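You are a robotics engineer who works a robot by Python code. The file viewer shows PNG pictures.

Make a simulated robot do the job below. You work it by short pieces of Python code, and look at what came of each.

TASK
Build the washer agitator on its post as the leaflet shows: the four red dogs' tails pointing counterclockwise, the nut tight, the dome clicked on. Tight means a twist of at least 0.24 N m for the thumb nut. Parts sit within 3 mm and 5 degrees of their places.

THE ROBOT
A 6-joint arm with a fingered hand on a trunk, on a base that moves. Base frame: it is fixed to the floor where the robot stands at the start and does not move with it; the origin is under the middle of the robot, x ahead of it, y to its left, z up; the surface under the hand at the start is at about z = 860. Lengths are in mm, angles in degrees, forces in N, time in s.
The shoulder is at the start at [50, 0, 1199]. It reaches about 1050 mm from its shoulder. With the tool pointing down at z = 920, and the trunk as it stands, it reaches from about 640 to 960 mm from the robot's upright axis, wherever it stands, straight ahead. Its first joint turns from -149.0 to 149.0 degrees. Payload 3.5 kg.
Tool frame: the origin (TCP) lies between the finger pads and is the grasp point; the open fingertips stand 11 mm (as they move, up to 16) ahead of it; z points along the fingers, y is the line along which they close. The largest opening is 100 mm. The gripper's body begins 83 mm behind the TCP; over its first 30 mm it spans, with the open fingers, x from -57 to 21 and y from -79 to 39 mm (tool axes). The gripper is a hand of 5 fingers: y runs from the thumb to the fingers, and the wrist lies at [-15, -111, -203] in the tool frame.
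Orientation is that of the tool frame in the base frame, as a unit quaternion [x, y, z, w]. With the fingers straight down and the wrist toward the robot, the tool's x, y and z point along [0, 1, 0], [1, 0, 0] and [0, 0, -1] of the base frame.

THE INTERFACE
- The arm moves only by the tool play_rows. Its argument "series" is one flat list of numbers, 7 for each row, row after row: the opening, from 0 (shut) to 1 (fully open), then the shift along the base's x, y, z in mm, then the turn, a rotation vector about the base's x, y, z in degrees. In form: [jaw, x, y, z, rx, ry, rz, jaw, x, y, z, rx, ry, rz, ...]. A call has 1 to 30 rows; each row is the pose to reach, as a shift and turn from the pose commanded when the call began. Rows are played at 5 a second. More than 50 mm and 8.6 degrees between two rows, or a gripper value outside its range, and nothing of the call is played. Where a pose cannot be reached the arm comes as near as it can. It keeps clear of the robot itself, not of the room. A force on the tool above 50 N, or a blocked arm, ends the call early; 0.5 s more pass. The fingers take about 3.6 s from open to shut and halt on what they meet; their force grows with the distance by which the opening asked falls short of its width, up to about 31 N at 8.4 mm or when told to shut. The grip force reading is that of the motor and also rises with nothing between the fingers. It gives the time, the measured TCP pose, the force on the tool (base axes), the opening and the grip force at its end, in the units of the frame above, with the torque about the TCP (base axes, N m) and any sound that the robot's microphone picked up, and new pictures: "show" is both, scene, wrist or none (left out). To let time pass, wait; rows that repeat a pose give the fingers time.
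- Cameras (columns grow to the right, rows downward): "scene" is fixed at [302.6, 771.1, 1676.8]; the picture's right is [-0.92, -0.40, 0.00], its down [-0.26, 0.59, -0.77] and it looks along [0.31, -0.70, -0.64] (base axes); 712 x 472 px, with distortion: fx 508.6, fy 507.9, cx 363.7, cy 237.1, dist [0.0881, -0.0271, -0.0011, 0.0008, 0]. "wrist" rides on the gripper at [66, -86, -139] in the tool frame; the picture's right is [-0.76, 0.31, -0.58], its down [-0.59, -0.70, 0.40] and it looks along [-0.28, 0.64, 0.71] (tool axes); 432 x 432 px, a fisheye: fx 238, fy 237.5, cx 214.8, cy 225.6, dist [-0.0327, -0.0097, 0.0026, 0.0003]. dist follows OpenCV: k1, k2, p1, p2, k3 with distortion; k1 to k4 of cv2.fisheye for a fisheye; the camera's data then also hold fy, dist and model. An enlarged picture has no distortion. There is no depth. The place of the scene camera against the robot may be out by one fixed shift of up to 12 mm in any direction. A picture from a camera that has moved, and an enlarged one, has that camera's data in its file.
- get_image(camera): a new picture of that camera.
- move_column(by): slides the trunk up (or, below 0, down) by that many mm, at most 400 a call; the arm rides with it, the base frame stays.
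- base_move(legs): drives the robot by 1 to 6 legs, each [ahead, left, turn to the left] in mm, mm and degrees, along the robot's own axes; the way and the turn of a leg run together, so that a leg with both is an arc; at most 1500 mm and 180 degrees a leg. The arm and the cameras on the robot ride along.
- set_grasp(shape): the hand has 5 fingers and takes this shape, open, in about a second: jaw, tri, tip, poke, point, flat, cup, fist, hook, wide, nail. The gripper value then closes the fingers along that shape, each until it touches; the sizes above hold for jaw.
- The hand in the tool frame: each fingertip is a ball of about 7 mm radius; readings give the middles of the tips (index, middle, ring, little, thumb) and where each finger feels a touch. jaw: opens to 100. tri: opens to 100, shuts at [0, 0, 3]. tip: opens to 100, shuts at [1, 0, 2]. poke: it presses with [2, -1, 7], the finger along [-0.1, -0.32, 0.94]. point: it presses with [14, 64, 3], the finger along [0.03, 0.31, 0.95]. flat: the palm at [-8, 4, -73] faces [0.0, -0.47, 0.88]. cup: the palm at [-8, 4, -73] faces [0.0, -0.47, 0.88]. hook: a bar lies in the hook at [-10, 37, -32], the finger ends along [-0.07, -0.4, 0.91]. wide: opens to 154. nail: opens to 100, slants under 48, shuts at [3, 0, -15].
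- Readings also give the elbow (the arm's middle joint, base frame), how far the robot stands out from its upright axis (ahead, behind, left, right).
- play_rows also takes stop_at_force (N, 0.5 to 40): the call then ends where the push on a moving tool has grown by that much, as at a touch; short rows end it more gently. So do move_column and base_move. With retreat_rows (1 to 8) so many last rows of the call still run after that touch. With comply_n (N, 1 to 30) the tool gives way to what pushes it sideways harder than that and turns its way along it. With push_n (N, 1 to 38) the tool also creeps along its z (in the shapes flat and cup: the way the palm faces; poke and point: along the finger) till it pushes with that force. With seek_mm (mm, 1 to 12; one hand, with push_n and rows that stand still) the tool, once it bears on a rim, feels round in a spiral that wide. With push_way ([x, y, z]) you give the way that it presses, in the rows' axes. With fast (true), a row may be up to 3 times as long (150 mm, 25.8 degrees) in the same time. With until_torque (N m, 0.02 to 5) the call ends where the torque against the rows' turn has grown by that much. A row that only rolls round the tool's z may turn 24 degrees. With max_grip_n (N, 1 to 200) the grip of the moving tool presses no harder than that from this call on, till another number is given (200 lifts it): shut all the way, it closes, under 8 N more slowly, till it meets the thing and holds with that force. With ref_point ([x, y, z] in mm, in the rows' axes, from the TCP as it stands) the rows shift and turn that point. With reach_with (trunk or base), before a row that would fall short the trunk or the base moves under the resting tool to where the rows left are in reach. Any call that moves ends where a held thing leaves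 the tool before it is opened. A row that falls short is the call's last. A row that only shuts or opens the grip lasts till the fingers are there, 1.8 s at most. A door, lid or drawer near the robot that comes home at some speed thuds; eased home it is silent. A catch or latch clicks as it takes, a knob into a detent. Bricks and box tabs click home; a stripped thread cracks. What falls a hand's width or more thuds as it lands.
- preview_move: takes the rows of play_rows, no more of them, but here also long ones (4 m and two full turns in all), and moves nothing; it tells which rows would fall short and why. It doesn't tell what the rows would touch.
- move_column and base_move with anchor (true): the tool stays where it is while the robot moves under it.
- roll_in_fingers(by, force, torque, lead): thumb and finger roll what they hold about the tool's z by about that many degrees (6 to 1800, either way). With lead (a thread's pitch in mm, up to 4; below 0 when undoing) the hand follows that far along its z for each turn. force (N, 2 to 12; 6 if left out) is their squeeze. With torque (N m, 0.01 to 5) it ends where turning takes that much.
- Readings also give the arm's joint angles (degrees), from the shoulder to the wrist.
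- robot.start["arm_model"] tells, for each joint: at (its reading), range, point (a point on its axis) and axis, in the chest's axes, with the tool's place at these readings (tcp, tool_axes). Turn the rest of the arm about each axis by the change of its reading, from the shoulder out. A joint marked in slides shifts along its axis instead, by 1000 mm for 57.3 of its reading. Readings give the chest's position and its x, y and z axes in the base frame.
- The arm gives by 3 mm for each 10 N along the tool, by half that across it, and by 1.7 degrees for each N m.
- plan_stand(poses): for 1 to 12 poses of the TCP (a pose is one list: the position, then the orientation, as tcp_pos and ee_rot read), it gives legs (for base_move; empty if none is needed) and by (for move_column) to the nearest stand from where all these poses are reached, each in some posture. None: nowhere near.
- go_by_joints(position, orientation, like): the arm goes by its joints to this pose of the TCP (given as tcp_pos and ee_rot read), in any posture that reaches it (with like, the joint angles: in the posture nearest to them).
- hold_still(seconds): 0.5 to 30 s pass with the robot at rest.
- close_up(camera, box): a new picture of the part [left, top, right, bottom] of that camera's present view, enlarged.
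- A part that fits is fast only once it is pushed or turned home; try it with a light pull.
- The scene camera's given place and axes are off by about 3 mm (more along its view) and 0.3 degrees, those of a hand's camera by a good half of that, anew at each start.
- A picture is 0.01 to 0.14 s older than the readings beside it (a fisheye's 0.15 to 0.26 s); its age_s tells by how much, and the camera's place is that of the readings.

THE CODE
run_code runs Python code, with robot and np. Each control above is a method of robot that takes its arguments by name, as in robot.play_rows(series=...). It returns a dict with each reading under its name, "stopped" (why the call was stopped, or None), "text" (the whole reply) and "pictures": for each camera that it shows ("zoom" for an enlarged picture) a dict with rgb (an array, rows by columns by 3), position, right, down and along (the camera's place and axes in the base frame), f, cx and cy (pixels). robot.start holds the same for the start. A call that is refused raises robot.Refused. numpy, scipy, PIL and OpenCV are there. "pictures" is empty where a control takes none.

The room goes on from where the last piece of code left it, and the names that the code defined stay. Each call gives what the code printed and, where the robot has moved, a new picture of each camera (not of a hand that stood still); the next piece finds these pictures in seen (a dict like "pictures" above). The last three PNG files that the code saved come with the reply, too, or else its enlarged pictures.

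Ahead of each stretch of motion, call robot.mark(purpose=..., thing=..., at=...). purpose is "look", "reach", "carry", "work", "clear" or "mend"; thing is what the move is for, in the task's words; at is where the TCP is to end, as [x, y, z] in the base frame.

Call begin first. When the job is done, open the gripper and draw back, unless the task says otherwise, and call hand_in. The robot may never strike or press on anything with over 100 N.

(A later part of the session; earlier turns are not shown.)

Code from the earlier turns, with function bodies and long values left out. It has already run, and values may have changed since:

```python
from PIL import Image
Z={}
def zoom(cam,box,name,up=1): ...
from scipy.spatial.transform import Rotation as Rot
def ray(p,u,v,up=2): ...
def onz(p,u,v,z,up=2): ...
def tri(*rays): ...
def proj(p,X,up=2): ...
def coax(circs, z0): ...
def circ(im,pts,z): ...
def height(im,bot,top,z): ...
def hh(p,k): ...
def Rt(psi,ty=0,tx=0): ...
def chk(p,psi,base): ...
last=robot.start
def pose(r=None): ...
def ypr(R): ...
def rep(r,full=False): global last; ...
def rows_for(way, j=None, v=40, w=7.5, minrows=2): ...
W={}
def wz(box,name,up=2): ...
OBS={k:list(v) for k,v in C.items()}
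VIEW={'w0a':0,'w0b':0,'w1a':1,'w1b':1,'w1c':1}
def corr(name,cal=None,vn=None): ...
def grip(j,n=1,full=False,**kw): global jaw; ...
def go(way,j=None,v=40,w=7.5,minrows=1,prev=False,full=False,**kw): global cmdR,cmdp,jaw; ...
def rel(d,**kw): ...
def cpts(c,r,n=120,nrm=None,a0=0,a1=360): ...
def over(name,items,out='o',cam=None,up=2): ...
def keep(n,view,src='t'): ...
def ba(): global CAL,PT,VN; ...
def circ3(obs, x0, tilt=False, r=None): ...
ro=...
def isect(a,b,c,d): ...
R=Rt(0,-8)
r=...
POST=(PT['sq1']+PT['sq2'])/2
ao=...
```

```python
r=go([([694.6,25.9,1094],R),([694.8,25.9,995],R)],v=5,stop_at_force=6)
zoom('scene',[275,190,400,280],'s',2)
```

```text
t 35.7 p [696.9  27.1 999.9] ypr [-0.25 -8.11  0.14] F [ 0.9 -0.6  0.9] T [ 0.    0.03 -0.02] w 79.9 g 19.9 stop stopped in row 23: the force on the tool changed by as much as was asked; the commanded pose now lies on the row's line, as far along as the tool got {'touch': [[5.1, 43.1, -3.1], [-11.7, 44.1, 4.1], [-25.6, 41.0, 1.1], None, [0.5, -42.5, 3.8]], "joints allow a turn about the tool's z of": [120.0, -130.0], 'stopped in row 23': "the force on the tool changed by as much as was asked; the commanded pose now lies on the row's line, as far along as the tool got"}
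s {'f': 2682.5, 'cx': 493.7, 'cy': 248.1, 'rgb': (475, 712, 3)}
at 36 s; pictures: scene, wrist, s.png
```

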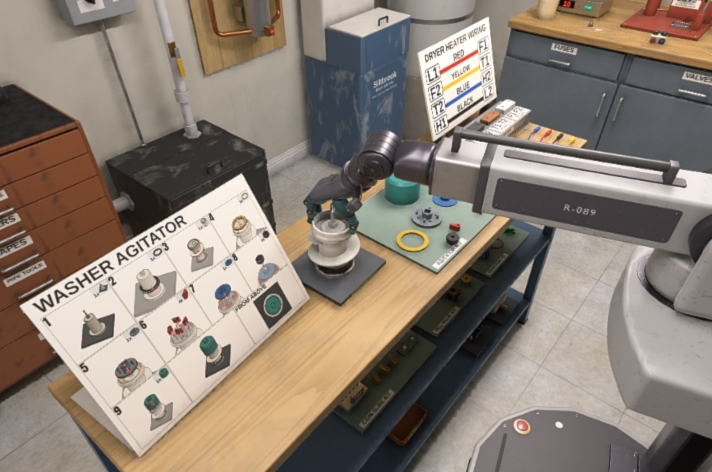

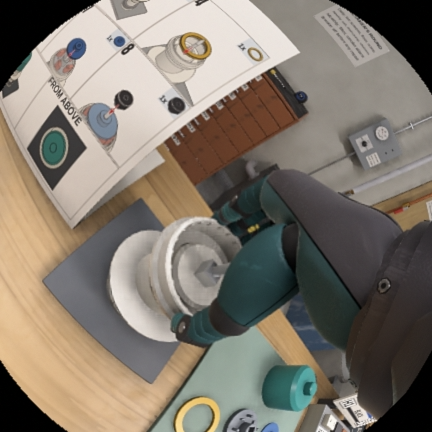

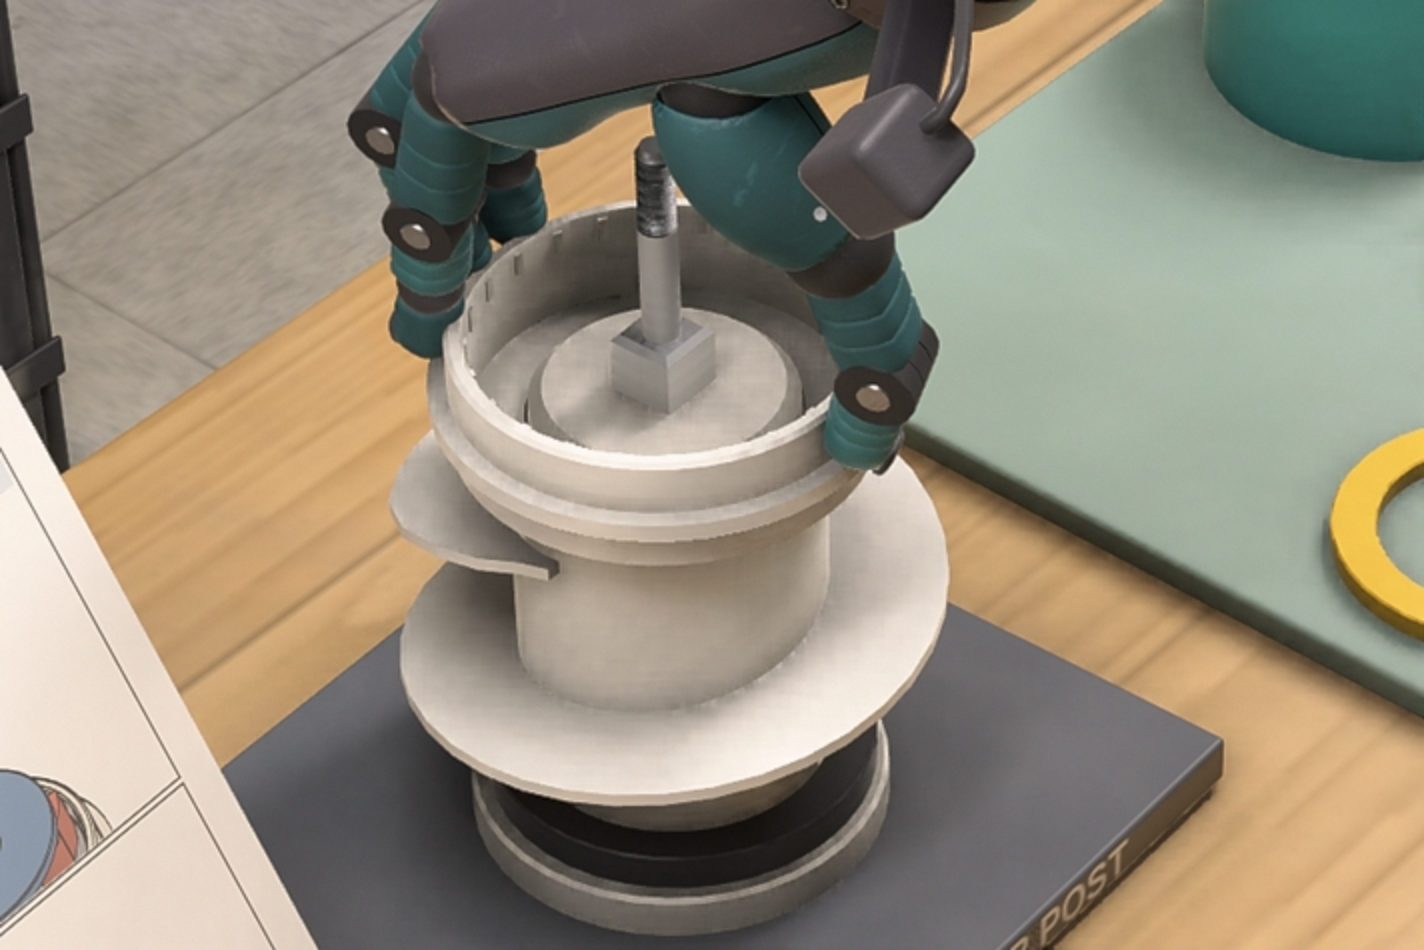

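```python
cmdp=np.array([694.8,25.9,998.8]);cmdR=Rt(0,-8)
robot.mark(purpose='clear',thing='auger',at=[695,26,1060])
r=grip(.98,1)
r=go(([694,24,1030],Rt(0,-8)),v=32)
robot.mark(purpose='reach',thing='yellow ring',at=[563,-132,879])
R=Rt(55,-6,.7);OFF=np.array([3.5,-.5,0])
yel=np.array([568,-134.2,872.8])
tgt=yel-OFF-R.apply([-2.5,.5,6]);print(tgt)
way=[([688,10,1068],Rt(5,-8)),([590,-110,1000],Rt(48,-6)),([tgt[0],tgt[1],940],R),([tgt[0],tgt[1],895],R)]
go(way,.88,prev=True)
```

```text
t 37.1 p [696.8  27.2 999.6] ypr [-0.25 -8.19  0.06] F [ 0.1 -0.1  0.8] T [-0.01  0.01  0.03] w 98.2 g 0.0 stop None {'mean force': [0.08, -0.02, 0.47], "joints allow a turn about the tool's z of": [120.0, -130.0]}
tips [[6.1, 54.9, -0.2], [-11.3, 56.5, 4.8], [-27.8, 56.2, 1.0], [-43.5, 52.7, -19.5], [-0.4, -57.0, 2.9]]
t 37.8 p [ 695.2   24.9 1030.4] ypr [-0.25 -8.19  0.06] F [0.1 0.1 0. ] T [0.01 0.02 0.02] w 98.3 g 0.1 stop None {"joints allow a turn about the tool's z of": [110.0, -80.0]}
[ 561.7  -132.26  878.51]
12 every row is in reach
fingertips at the last pose, as now bent (base frame): [[590.0, -84.0, 894.0], [604.0, -93.0, 891.0], [619.0, -102.0, 896.0], [627.0, -112.0, 919.0], [530.0, -180.0, 893.0]]
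at 38 s; pictures: scene, wrist
```

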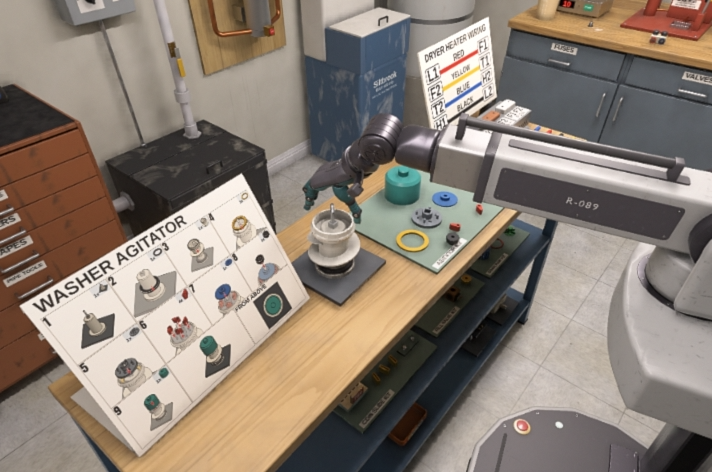

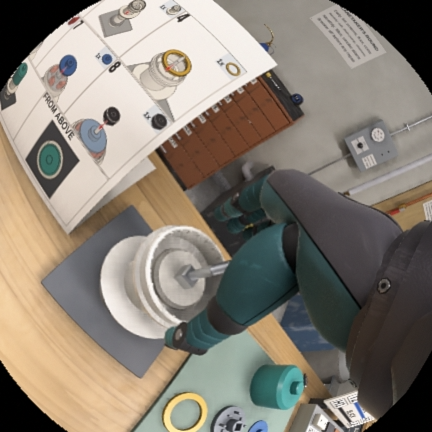

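```python
wz([130,215,240,325],'w6a');VIEW['w6a']=6;zoom('scene',[298,200,368,247],'s6',2)
r=go(way,.88,v=34)
wz([130,170,290,370],'w7a');VIEW['w7a']=7
```

```text
w6a {'f': 831.1, 'cx': 335.6, 'cy': 38.7, 'rgb': (432, 432, 3)}
s6 {'f': 5129.4, 'cx': 665.0, 'cy': 374.3, 'rgb': (475, 712, 3)}
t 40.7 p [ 563.4 -132.4  894.4] ypr [54.87 -5.9   0.78] F [-0.1 -0.5 -0.3] T [0.03 0.01 0.01] w 81.6 g 0.0 stop None {"joints allow a turn about the tool's z of": [10.0, -100.0]}
w7a {'f': 429.6, 'cx': 227.7, 'cy': 107.7, 'rgb': (432, 432, 3)}
at 41 s; pictures: scene, wrist, w6a.png, s6.png, w7a.png
```

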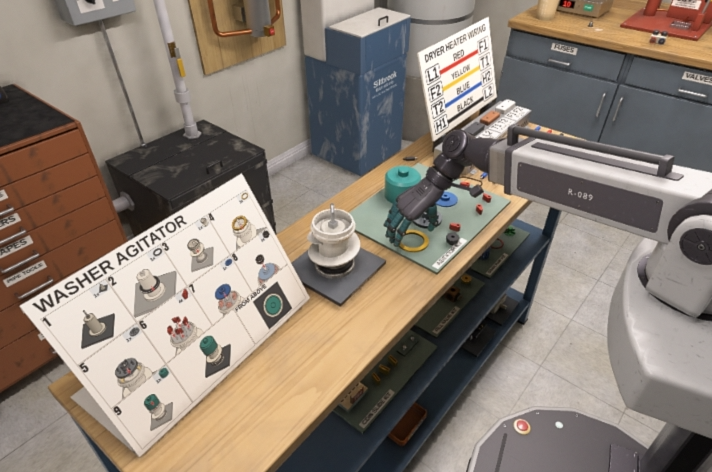

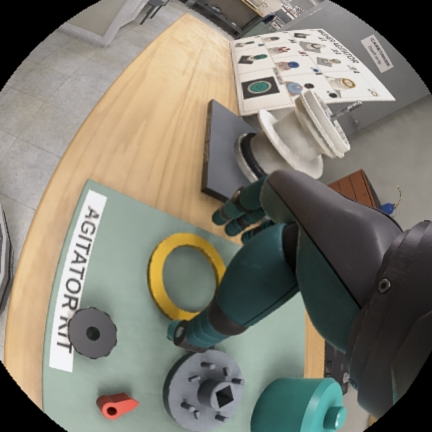

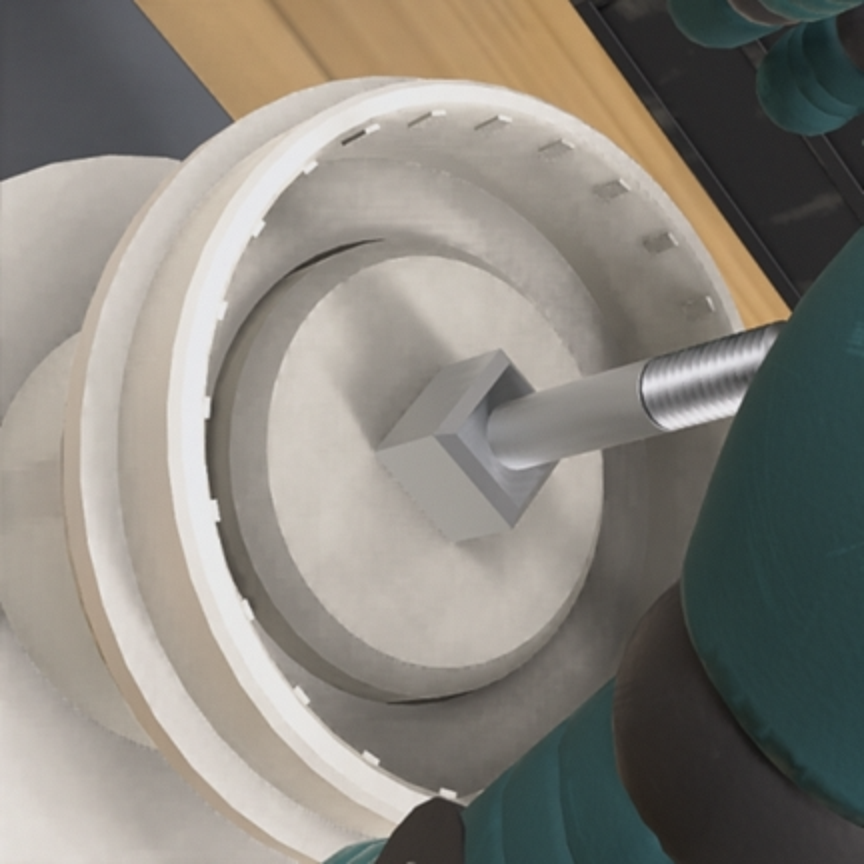

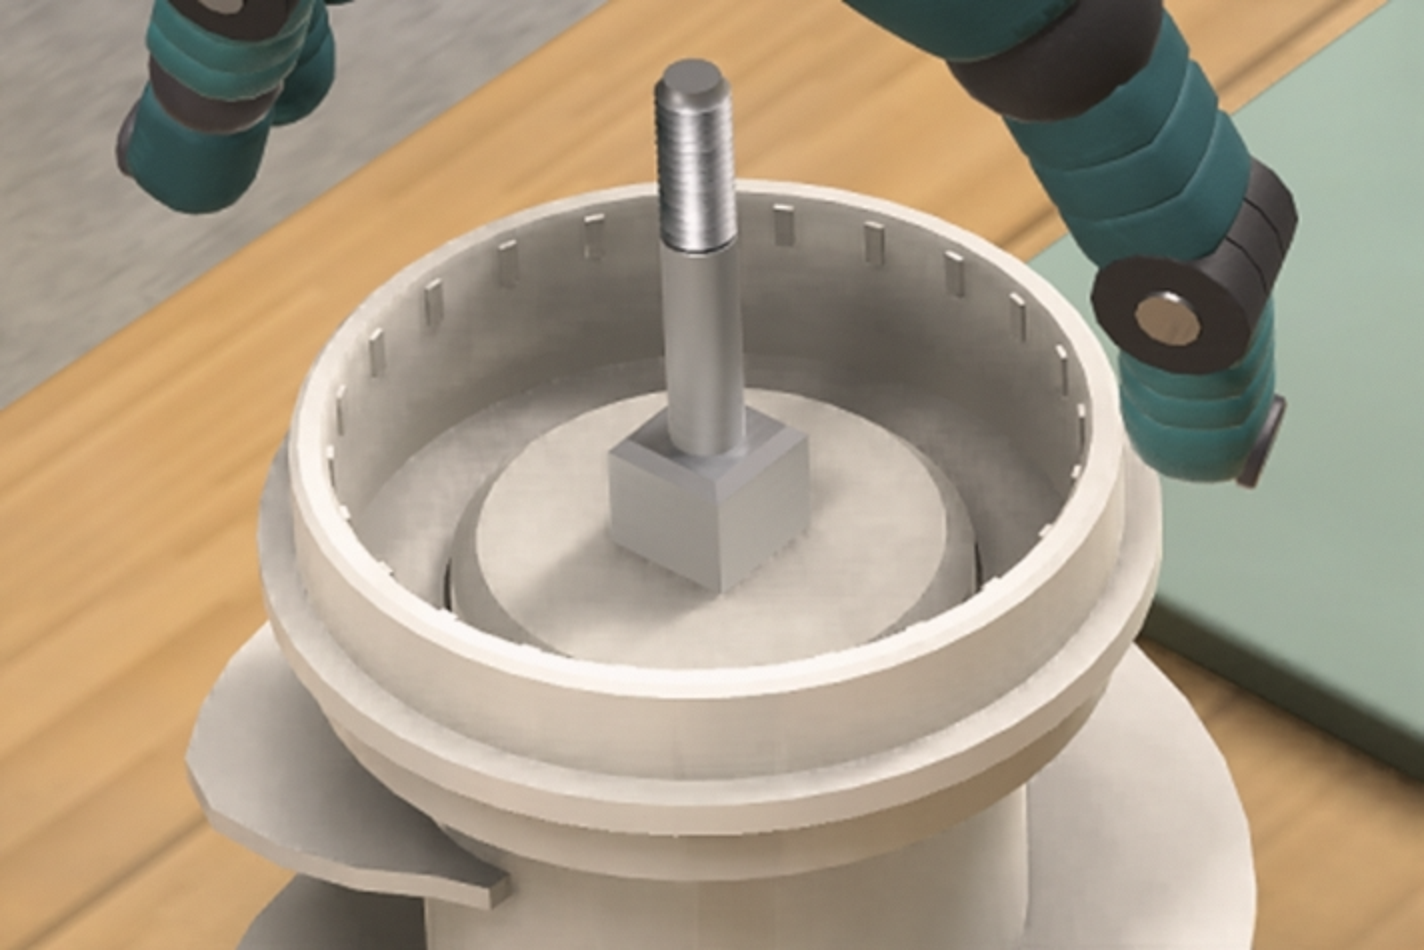

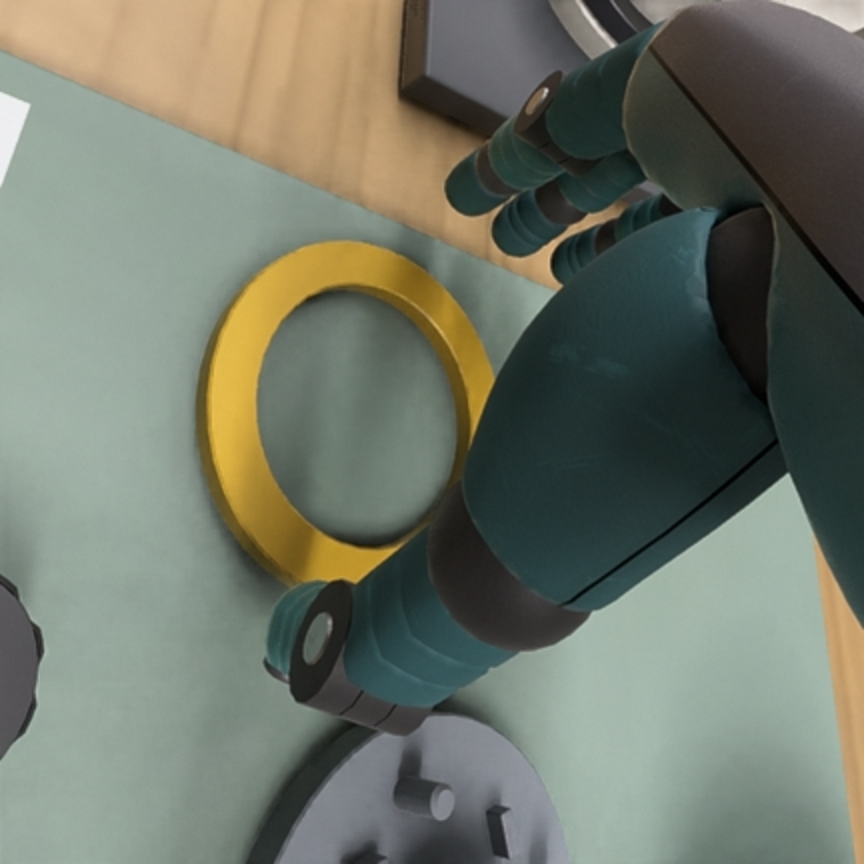

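```python
print(last['fingertips'],last['joint angles'])
wz([60,300,130,370],'w7b');wz([90,380,145,431],'w7c');wz([175,355,250,430],'w7d');wz([185,170,225,210],'w7e')
for n in('w7b','w7c','w7d','w7e'):VIEW[n]=7
def pair(a,b,out):
    im=np.hstack([Z[n]['rgb'] for n in(a,b)]);Image.fromarray(im).resize((1728,864),Image.BICUBIC).save(out+'.png')
import os
for n in('w7b','w7c','w7d','w7e'):os.remove(n+'.png')
pair('w7b','w7c','o1');pair('w7d','w7e','o2')
```

```text
[[6.0, 50.2, 0.7], [-10.5, 51.6, 4.1], [-26.7, 52.4, 1.2], [-44.0, 50.7, -18.9], [0.4, -52.9, 3.0]] [26.0, 78.7, 0.0, 1.6, 37.3, -70.9, -93.1]
w7b {'f': 756.4, 'cx': 726.3, 'cy': -253.3, 'rgb': (432, 432, 3)}
w7c {'f': 608.5, 'cx': 607.8, 'cy': -494.0, 'rgb': (432, 432, 3)}
w7d {'f': 678.0, 'cx': 225.7, 'cy': -416.5, 'rgb': (432, 432, 3)}
w7e {'f': 1611.6, 'cx': 284.0, 'cy': 462.7, 'rgb': (432, 432, 3)}
at 44 s; pictures: o1.png, o2.png
```

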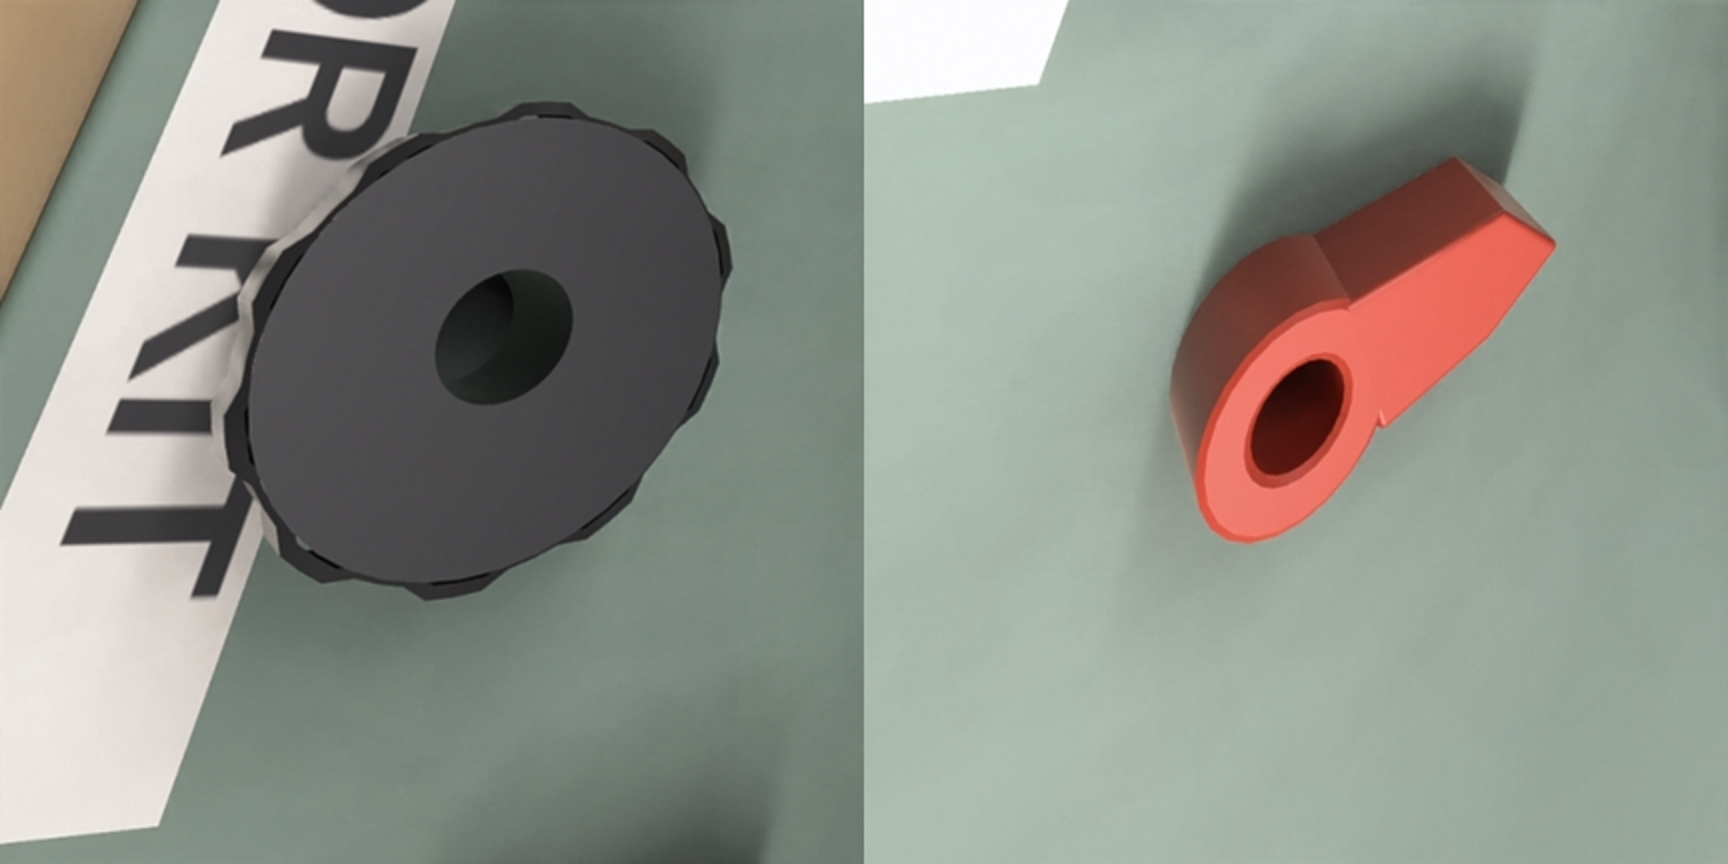

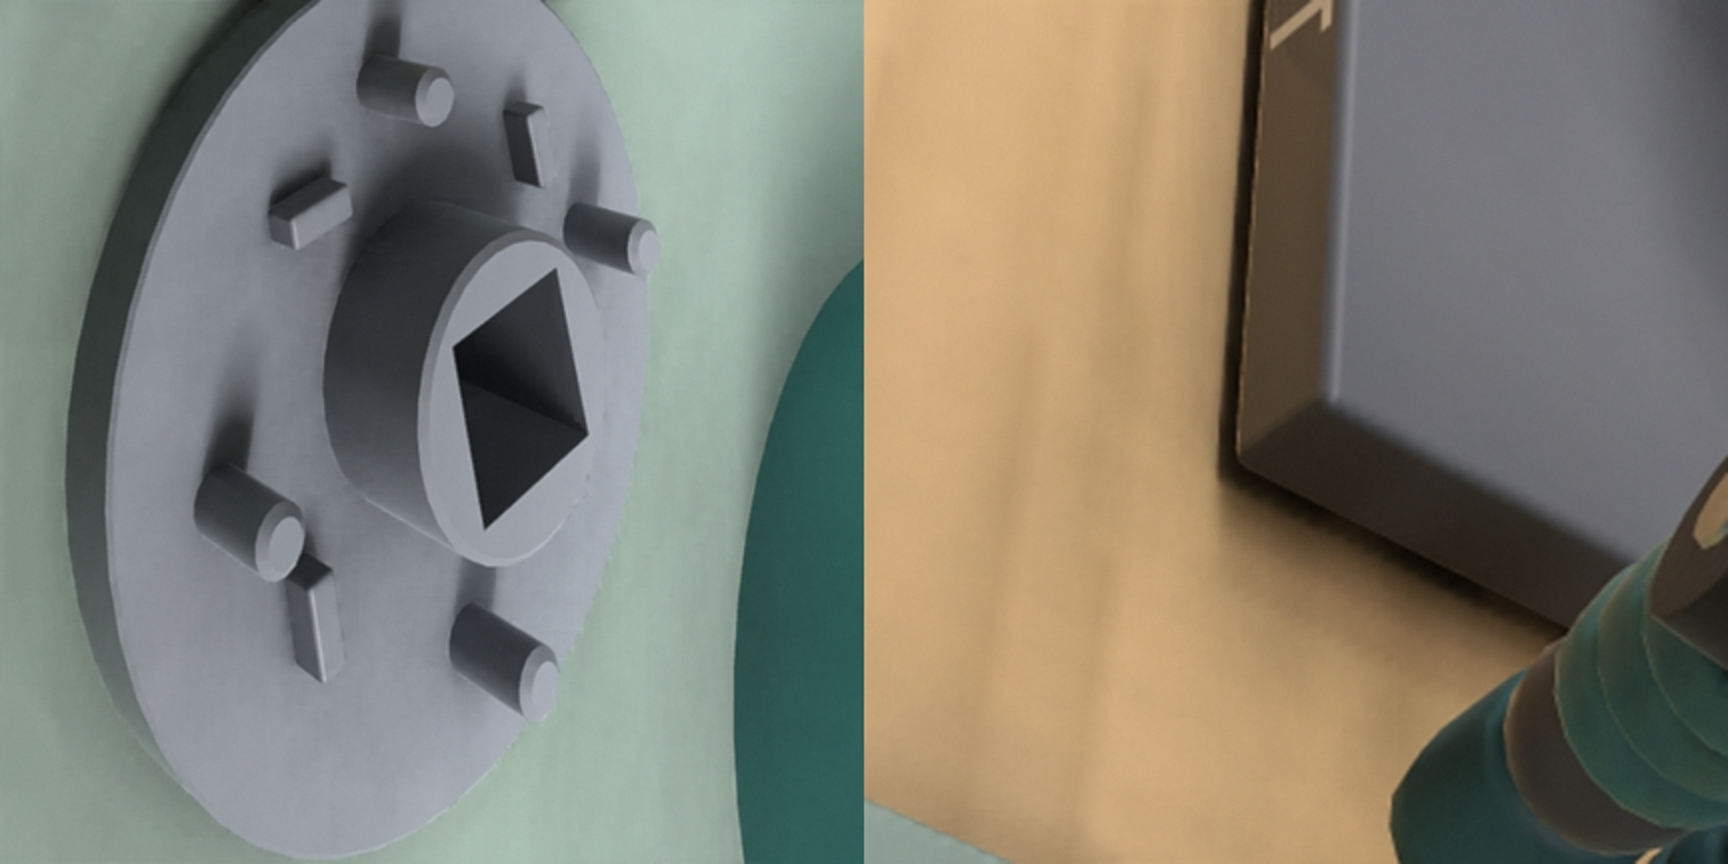

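```python
OBS['nut'].append(('w7b',505,336));OBS['dA'].append(('w7c',1298-864,419));OBS['plate'].append(('w7e',1326-864,401))
for k,p in dict(pin1=(435,98),pin0=(648,250),pin2=(286,546),pin3=(544,687),h0=(556,268),h3=(453,347),h2=(484,531),h1=(589,434)).items(): OBS[k].append(('w7d',*p))
for k,p in dict(sq0=(436,434),sq1=(502,349),sq2=(512,529),sq0b=(376,451)).items(): OBS[k].append(('w6a',*p))
ba()
# nominal mount of the wrist camera in the tool frame
ms=[];mr=[]
for n in ['w0a','w1a','w2a','w3a','w4a','w5a','w6a','w7a']:
    p,R_=W[n];c=Z[n];ms.append(R_.inv().apply(c['position']-p));mr.append(R_.inv()*Rot.from_matrix(np.c_[c['right'],c['down'],c['along']]))
print(np.array(ms),np.mean(ms,0));MR=Rot.concatenate(mr).mean();print(MR.as_matrix().T, np.array([(m*MR.inv()).as_rotvec(degrees=True) for m in mr]))
def tcam(name):
    p=dict(Z[name]);M=MR.as_matrix();p['position']=np.array([66,-86,-139.]);p['right'],p['down'],p['along']=M.T;return p
def tool_from(name):
    c=corr(name);Rw=Rot.from_matrix(np.c_[c['right'],c['down'],c['along']])*MR.inv();return c['position']-Rw.apply([66,-86,-139.]),Rw
for n,c in [('w1a',[628,-420,950]),('w3a',[697.6,27.3,1006]),('w4a',[682.5,-178.5,973]),('w6a',[694,24,1030]),('w7a',cmdp)]:
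    p,R_=tool_from(n);print(n,p-c,ypr(R_))
yel=circ3([('yel0',[(190,465),(400,338),(616,480),(411,613)]),('w7a',[(258,400),(345,284),(368,548),(469,430)])],[570,-133,871,29]);print(yel)
```

```text
blue [ 546.75 -334.6   881.85] [[-0.5, -0.1], [0.6, 0.8], [-0.5, 0.8], [0.3, 0.1], [-0.1, -0.1]]
dA [ 480.69 -223.07  884.01] [[0.3, 0.9], [0.4, 0.4], [-1.1, -0.9], [0.2, 0.4]]
dB [ 453.39 -323.33  883.98] [[0.0, -0.1], [-0.1, -0.2]]
dC [ 439.81 -373.46  883.86] [[-0.2, -0.5], [-0.0, -0.9], [-0.0, 0.3]]
dD [ 507.64 -411.04  883.97] [[0.1, -0.1], [-0.8, -0.6], [0.5, -0.1]]
dome [ 659.2  -308.25  950.02] [[1.3, 1.6], [0.6, -1.2], [0.9, -0.6], [0.4, -0.4]]
stud [ 698.64   20.82 1047.07] [[-0.0, -0.0], [-0.1, 0.1]]
nut [ 478.68 -169.37  888.62] [[0.5, 0.2], [-0.0, -0.1], [0.3, 0.0]]
cam [ 563.85 -233.16  894.74] [[-0.4, -0.3], [-0.5, 0.9], [-0.4, 0.4]]
plate [598.56 -42.9  873.25] [[0.3, 0.1], [-0.5, 0.3], [0.2, -0.3], [0.0, -0.0]]
matc [ 672.82 -482.65  867.11] [[-0.3, -0.4], [-0.4, 0.4]]
sq0b [693.15  29.41 987.06] [[0.5, 0.3], [0.2, -0.1], [0.1, -0.3]]
sq0 [693.59  28.69 998.28] [[-0.1, 0.1], [-0.0, -0.4], [0.6, -0.6], [-0.3, 1.2]]
sq1 [707.96  25.68 998.44] [[-0.3, 0.1], [0.7, -0.2], [-1.1, 0.6]]
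sq2 [690.17  14.13 998.12] [[-0.2, -0.9], [-0.9, 0.7], [-0.3, 0.4], [0.7, -1.2]]
pin0 [ 590.79 -230.96  889.56] [[1.1, 0.3], [1.1, -0.5], [-0.1, -0.6]]
pin1 [ 561.68 -206.52  889.22] [[0.0, 1.5], [-0.6, 0.3], [1.7, 0.8]]
pin2 [ 537.18 -235.67  889.39] [[-0.1, -1.3], [0.7, -0.1], [-1.2, -0.6]]
pin3 [ 566.   -259.88  889.71] [[1.9, 0.5], [1.2, -0.7], [0.3, -0.6]]
h0 [ 571.02 -224.83  894.8 ] [[-0.4, -0.1], [-0.5, 0.0], [0.1, 0.3]]
h1 [ 572.25 -240.19  894.91] [[-1.1, -0.6], [-0.8, 0.3], [-0.4, 0.4]]
h2 [ 556.81 -241.74  894.63] [[-0.3, -0.3], [-0.1, 0.1], [-0.2, 0.0]]
h3 [ 555.51 -226.09  894.74] [[-1.6, -0.4], [0.1, 0.8], [-0.7, 0.1]]
CAL [-5.3  -1.27 -7.29 -0.    0.22  0.24 -1.66 -1.12  0.07 -0.01  0.15  0.12] 
sd [2.23 1.64 2.57 0.08 0.12 0.09 0.75 0.75 1.44 0.1  0.08 0.08] pt sd [0.76 0.76 1.53] cost 37.502617272814234 {0: array([ 0.08,  0.28,  0.06,  0.03, -0.04,  0.08]), 1: array([-0.76, -0.6 ,  1.08,  0.  ,  0.16, -0.13]), 2: array([ 0.13,  0.33, -0.02,  0.03, -0.01, -0.  ]), 3: array([ 0.16,  0.17,  0.29, -0.08, -0.04, -0.04]), 4: array([ 0.95, -0.52,  0.47, -0.07, -0.19, -0.01]), 5: array([-0., -0.,  0., -0., -0., -0.]), 6: array([-0.86,  0.44, -0.97,  0.1 ,  0.17,  0.01]), 7: array([ 0.35, -0.1 , -0.85,  0.11,  0.03,  0.01])}
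[[  65.3   -85.61 -139.74]
 [  65.99  -85.01 -141.95]
 [  67.48  -85.91 -141.46]
 [  67.69  -85.93 -140.58]
 [  67.57  -87.33 -140.66]
 [  67.91  -85.32 -141.22]
 [  66.69  -85.82 -140.54]
 [  65.55  -85.06 -142.65]] [  66.77  -85.75 -141.1 ]
[[-0.76  0.31 -0.58]
 [-0.59 -0.7   0.4 ]
 [-0.28  0.64  0.71]] [[ 0.16 -0.08  0.04]
 [-0.12  0.08  0.13]
 [ 0.09  0.15  0.07]
 [ 0.1  -0.1  -0.14]
 [ 0.03 -0.05 -0.03]
 [-0.03  0.13  0.07]
 [-0.07  0.1  -0.08]
 [-0.16 -0.23 -0.05]]
w1a [-1.15 -2.45  3.41] [-0.53 -7.95  0.07]
w3a [ 0.57 -0.68  1.75] [-0.27 -8.13  0.03]
w4a [ 0.63 -0.97  2.57] [-0.35 -8.07 -0.19]
w6a [-0.83  1.35  0.37] [-0.27 -7.84  0.15]
w7a [ 3.73 -0.92  2.69] [54.83 -5.89  0.52]
[ 566.   -134.19  874.94   56.92   -0.      0.      0.33]
at 44 s; pictures: none, as the robot has not moved
```

```python
b=circ3(ro,[703,22,1000,29],True);p,R_=tool_from('w3a');print(b,R_.inv().apply(b[:3]-p))
y=circ(corr('w7a'),[(258,400),(345,284),(368,548),(469,430)],874);p,R_=tool_from('w7a');print(y,p,R_.inv().apply(np.r_[y[:2],874+16]-p))
print(circ(corr('yel0'),[(190,465),(400,338),(616,480),(411,613)],874),circ(corr('yel0'),[(112,470),(400,291),(691,490),(411,665),(200,338),(600,622)],874))
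AUG=circ3([('s6',[(323,440),(1092,425),(710,668),(500,634),(900,632),(780,200),(500,235)]),('w6a',[(204,450),(450,102),(260,215),(260,640)])],[700,22,1000,41]);print(AUG,(PT['sq1']+PT['sq2'])/2)
```

```text
[ 700.16   21.67 1002.77   57.84    1.98   -0.06    0.19] [-4.19  2.01  5.63]
[ 566.33 -133.97   56.83    0.26] [ 565.43 -133.18  897.69] [-0.39 -0.05  7.78]
[ 566.65 -135.41   57.36    0.  ] [ 566.76 -135.19   77.66    0.24]
[ 698.     21.83 1002.79   80.31    0.01   -0.      0.23] [699.07  19.9  998.28]
at 44 s; pictures: none, as the robot has not moved
```

```python
R=Rt(55,-6,.7)
r=go(([558.9,-132.3,886],R),v=10)
r=go(([558.9,-132.3,875],R),v=1.5,stop_at_force=3)
print(cmdp,r['fingertips'])
wz([130,170,290,370],'t')
```

```text
t 46.8 p [ 560.2 -132.2  886.7] ypr [54.87 -6.01  0.74] F [ 0.1  0.4 -0.1] T [-0.01  0.02  0.  ] w 81.6 g 0.2 stop None {"joints allow a turn about the tool's z of": [10.0, -100.0]}
t 49.1 p [ 559.6 -133.5  880.2] ypr [54.87 -6.01  0.74] F [-0.8  0.2 -0.1] T [-0.01  0.    0.01] w 81.0 g 0.0 stop stopped in row 8: the force on the tool changed by as much as was asked; the commanded pose now lies on the row's line, as far along as the tool got {"joints allow a turn about the tool's z of": [10.0, -100.0], 'stopped in row 8': "the force on the tool changed by as much as was asked; the commanded pose now lies on the row's line, as far along as the tool got"}
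[ 558.9 -132.3  880.2] [[6.0, 50.2, 0.7], [-10.5, 51.6, 4.1], [-26.7, 52.4, 1.2], [-44.0, 50.7, -18.9], [0.4, -52.9, 3.0]]
t {'f': 429.6, 'cx': 227.7, 'cy': 107.7, 'rgb': (432, 432, 3)}
at 49 s; pictures: scene, wrist, t.png
```

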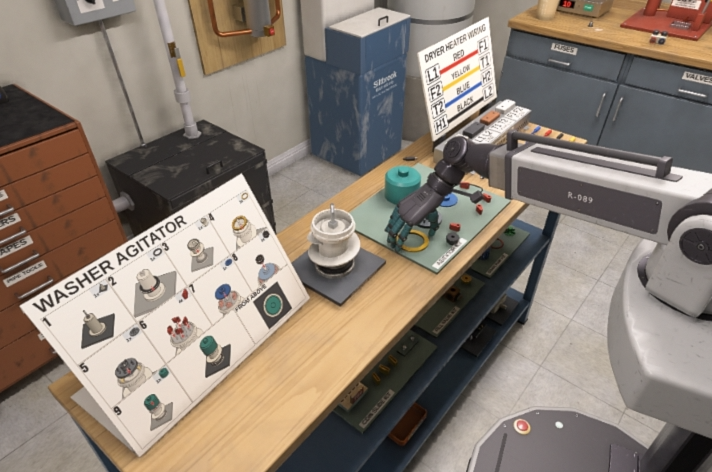

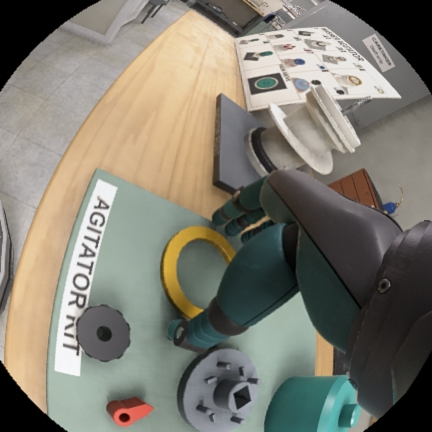

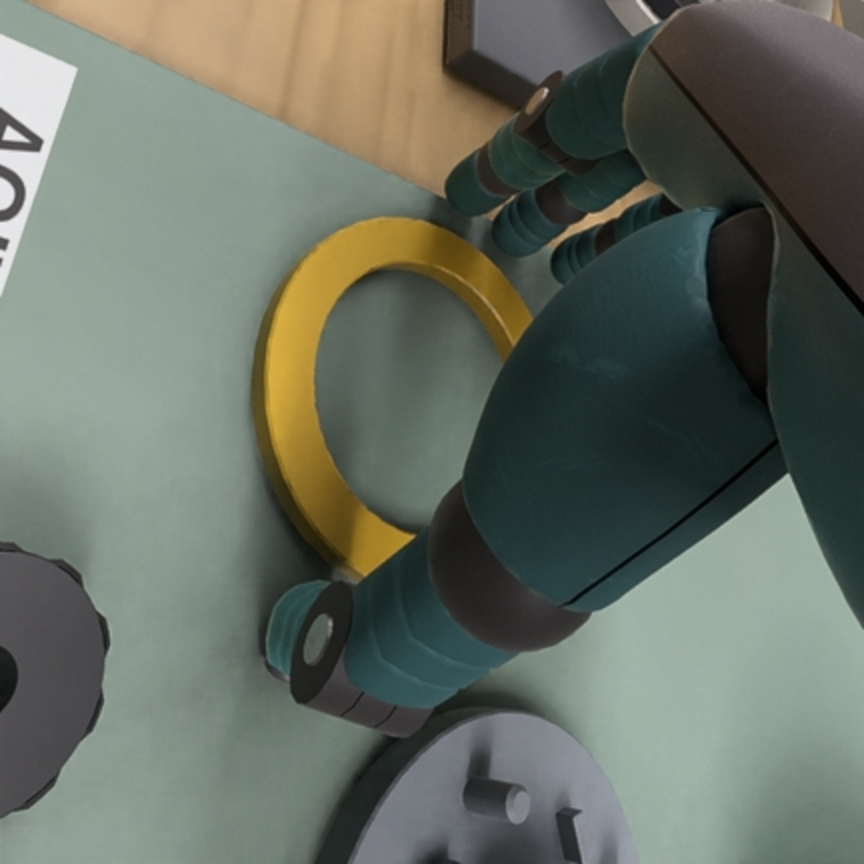

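```python
r=robot.play_rows(series=[.88,0,0,-1,0,0,0]*2+[.62,0,0,-1,0,0,0]*2,max_grip_n=7,push_n=3);rep(r);jaw=.62
print(r['fingertips']);cmdp=np.array([558.9,-132.3,879.])
wz([130,170,290,370],'t0')
robot.mark(purpose='carry',thing='yellow ring',at=[691,23,1012])
if r.get('touch') and r['grasp_force']>3: r=rel([0,0,24],v=8)
wz([130,170,290,370],'t');zoom('scene',[375,200,455,253],'s',2)
```

```text
t 53.2 p [ 559.2 -132.7  881.3] ypr [54.86 -5.93  0.88] F [-0.3  0.1  4.1] T [-0.15  0.07  0.01] w 66.1 g 7.3 stop None {'mean force': [-0.23, -0.01, 4.44], 'touch': [[5.9, 34.4, 2.9], [-11.5, 35.9, 5.6], None, None, [-1.2, -41.3, 7.6]], "joints allow a turn about the tool's z of": [10.0, -100.0]}
[[5.5, 38.6, 3.2], [-11.4, 42.1, 4.3], [-27.1, 34.2, 0.8], [-42.7, 35.7, -12.6], [-0.5, -45.7, 3.7]]
t0 {'f': 429.6, 'cx': 227.7, 'cy': 107.7, 'rgb': (432, 432, 3)}
t 54.7 p [ 559.2 -133.4  902.9] ypr [54.87 -5.87  0.67] F [ 0.1  0.1 -0.4] T [-0.01 -0.01  0.03] w 61.1 g 0.9 stop None {'touch': [[7.0, 30.1, 3.4], None, None, None, [-5.0, -44.0, 12.1]], "joints allow a turn about the tool's z of": [10.0, -100.0]}
t {'f': 429.6, 'cx': 227.7, 'cy': 107.7, 'rgb': (432, 432, 3)}
s {'f': 4541.2, 'cx': -100.9, 'cy': 332.0, 'rgb': (475, 712, 3)}
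at 55 s; pictures: scene, wrist, t0.png, t.png, s.png
```

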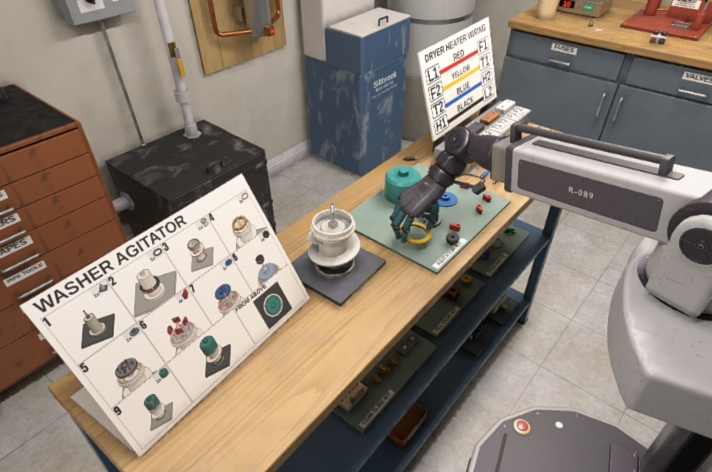

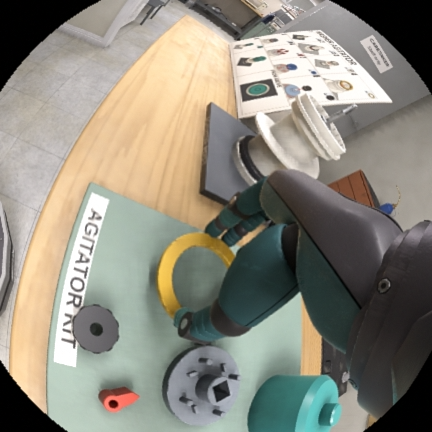

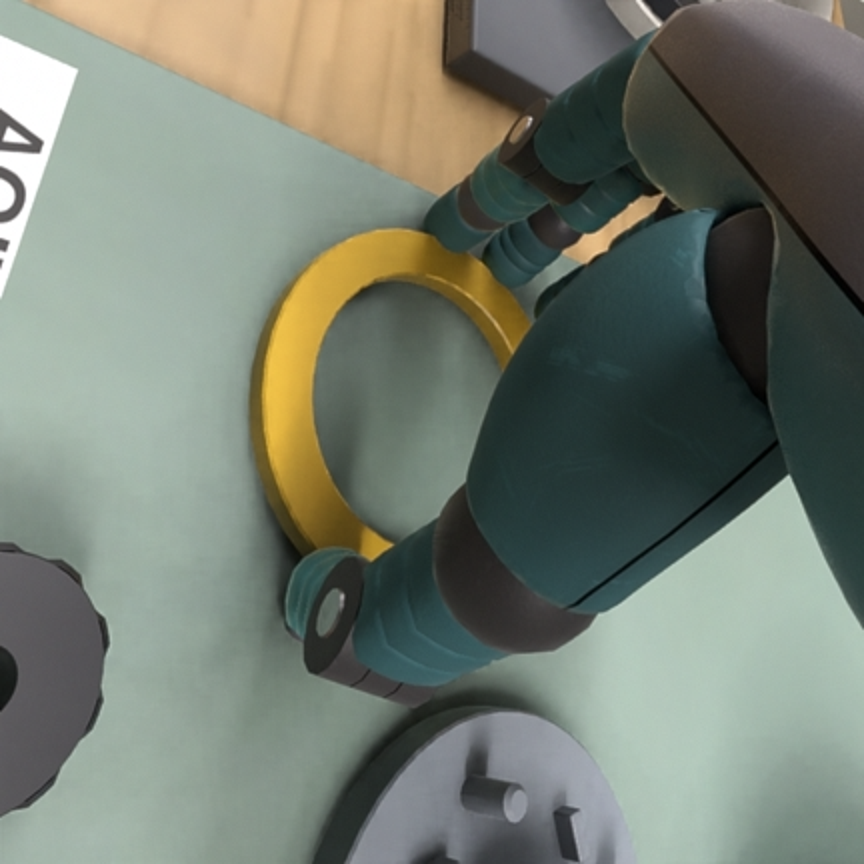

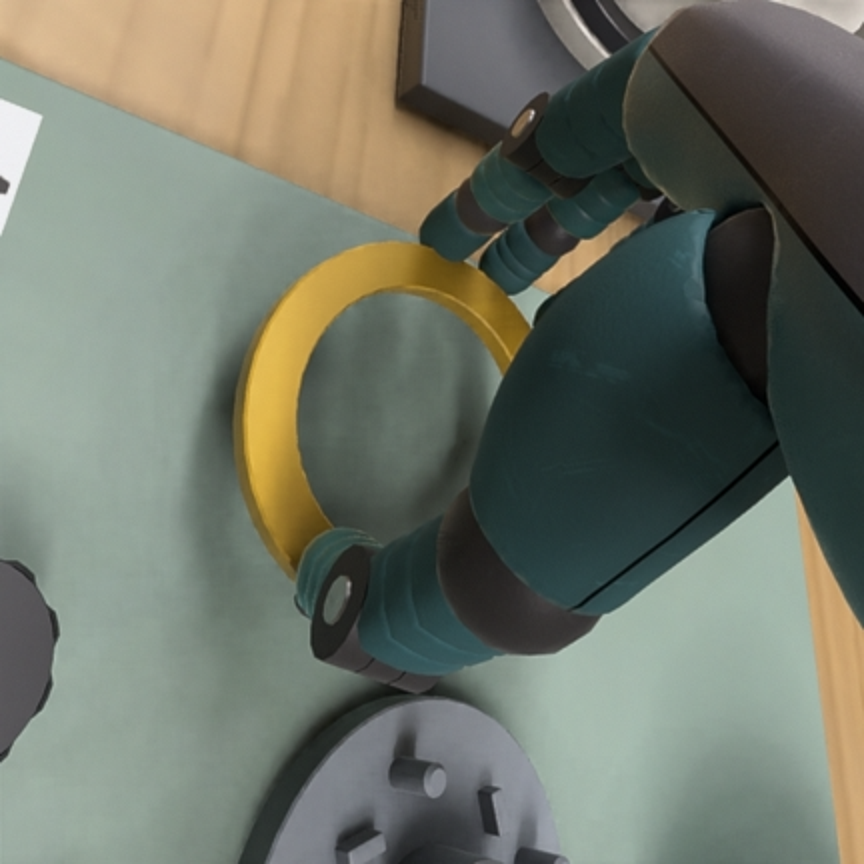

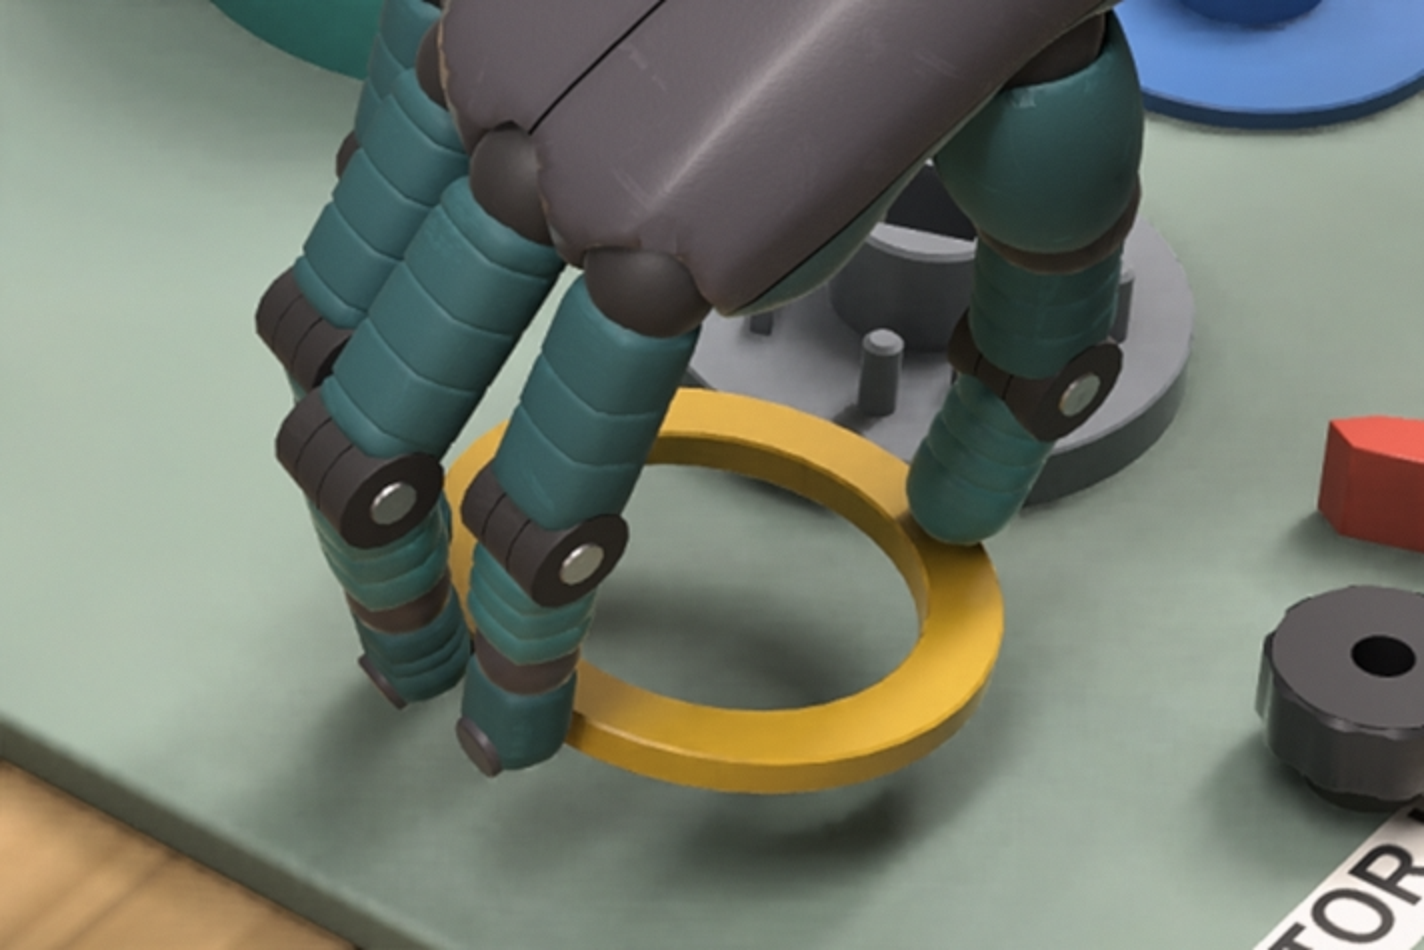

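```python
robot.mark(purpose='mend',thing='yellow ring',at=[559,-132,888])
r=rel([0,0,-15],v=6)
r=grip(.54,3,max_grip_n=5)
wz([150,210,260,350],'t');zoom('scene',[385,215,445,255],'s',2)
```

```text
t 56.2 p [ 559.5 -132.5  889.3] ypr [55.02 -6.08  0.6 ] F [1.  0.2 0. ] T [0.04 0.02 0.01] w 60.6 g 1.2 stop None {'touch': [[5.4, 30.6, 4.2], None, [-25.1, 27.1, 5.1], None, [-5.8, -42.2, 11.2]], "joints allow a turn about the tool's z of": [10.0, -100.0]}
t 57.0 p [ 559.5 -132.5  889.3] ypr [54.87 -5.87  0.67] F [ 0.5  0.3 -0.2] T [ 0.01 -0.02  0.04] w 57.8 g 5.1 stop None {'mean force': [-0.26, -0.08, -0.22], 'touch': [[6.1, 31.8, 4.0], [-12.2, 34.4, 4.5], [-26.1, 27.8, 5.4], None, [-4.5, -41.9, 11.8]], "joints allow a turn about the tool's z of": [10.0, -100.0]}
tips [[5.5, 37.4, 3.1], [-10.7, 39.7, 3.7], [-28.3, 31.4, 1.7], [-41.6, 32.7, -11.6], [-0.3, -41.2, 3.9]]
t {'f': 642.7, 'cx': 247.5, 'cy': 43.3, 'rgb': (432, 432, 3)}
s {'f': 6036.9, 'cx': -251.8, 'cy': 262.3, 'rgb': (475, 712, 3)}
at 57 s; pictures: scene, wrist, t.png, s.png
```

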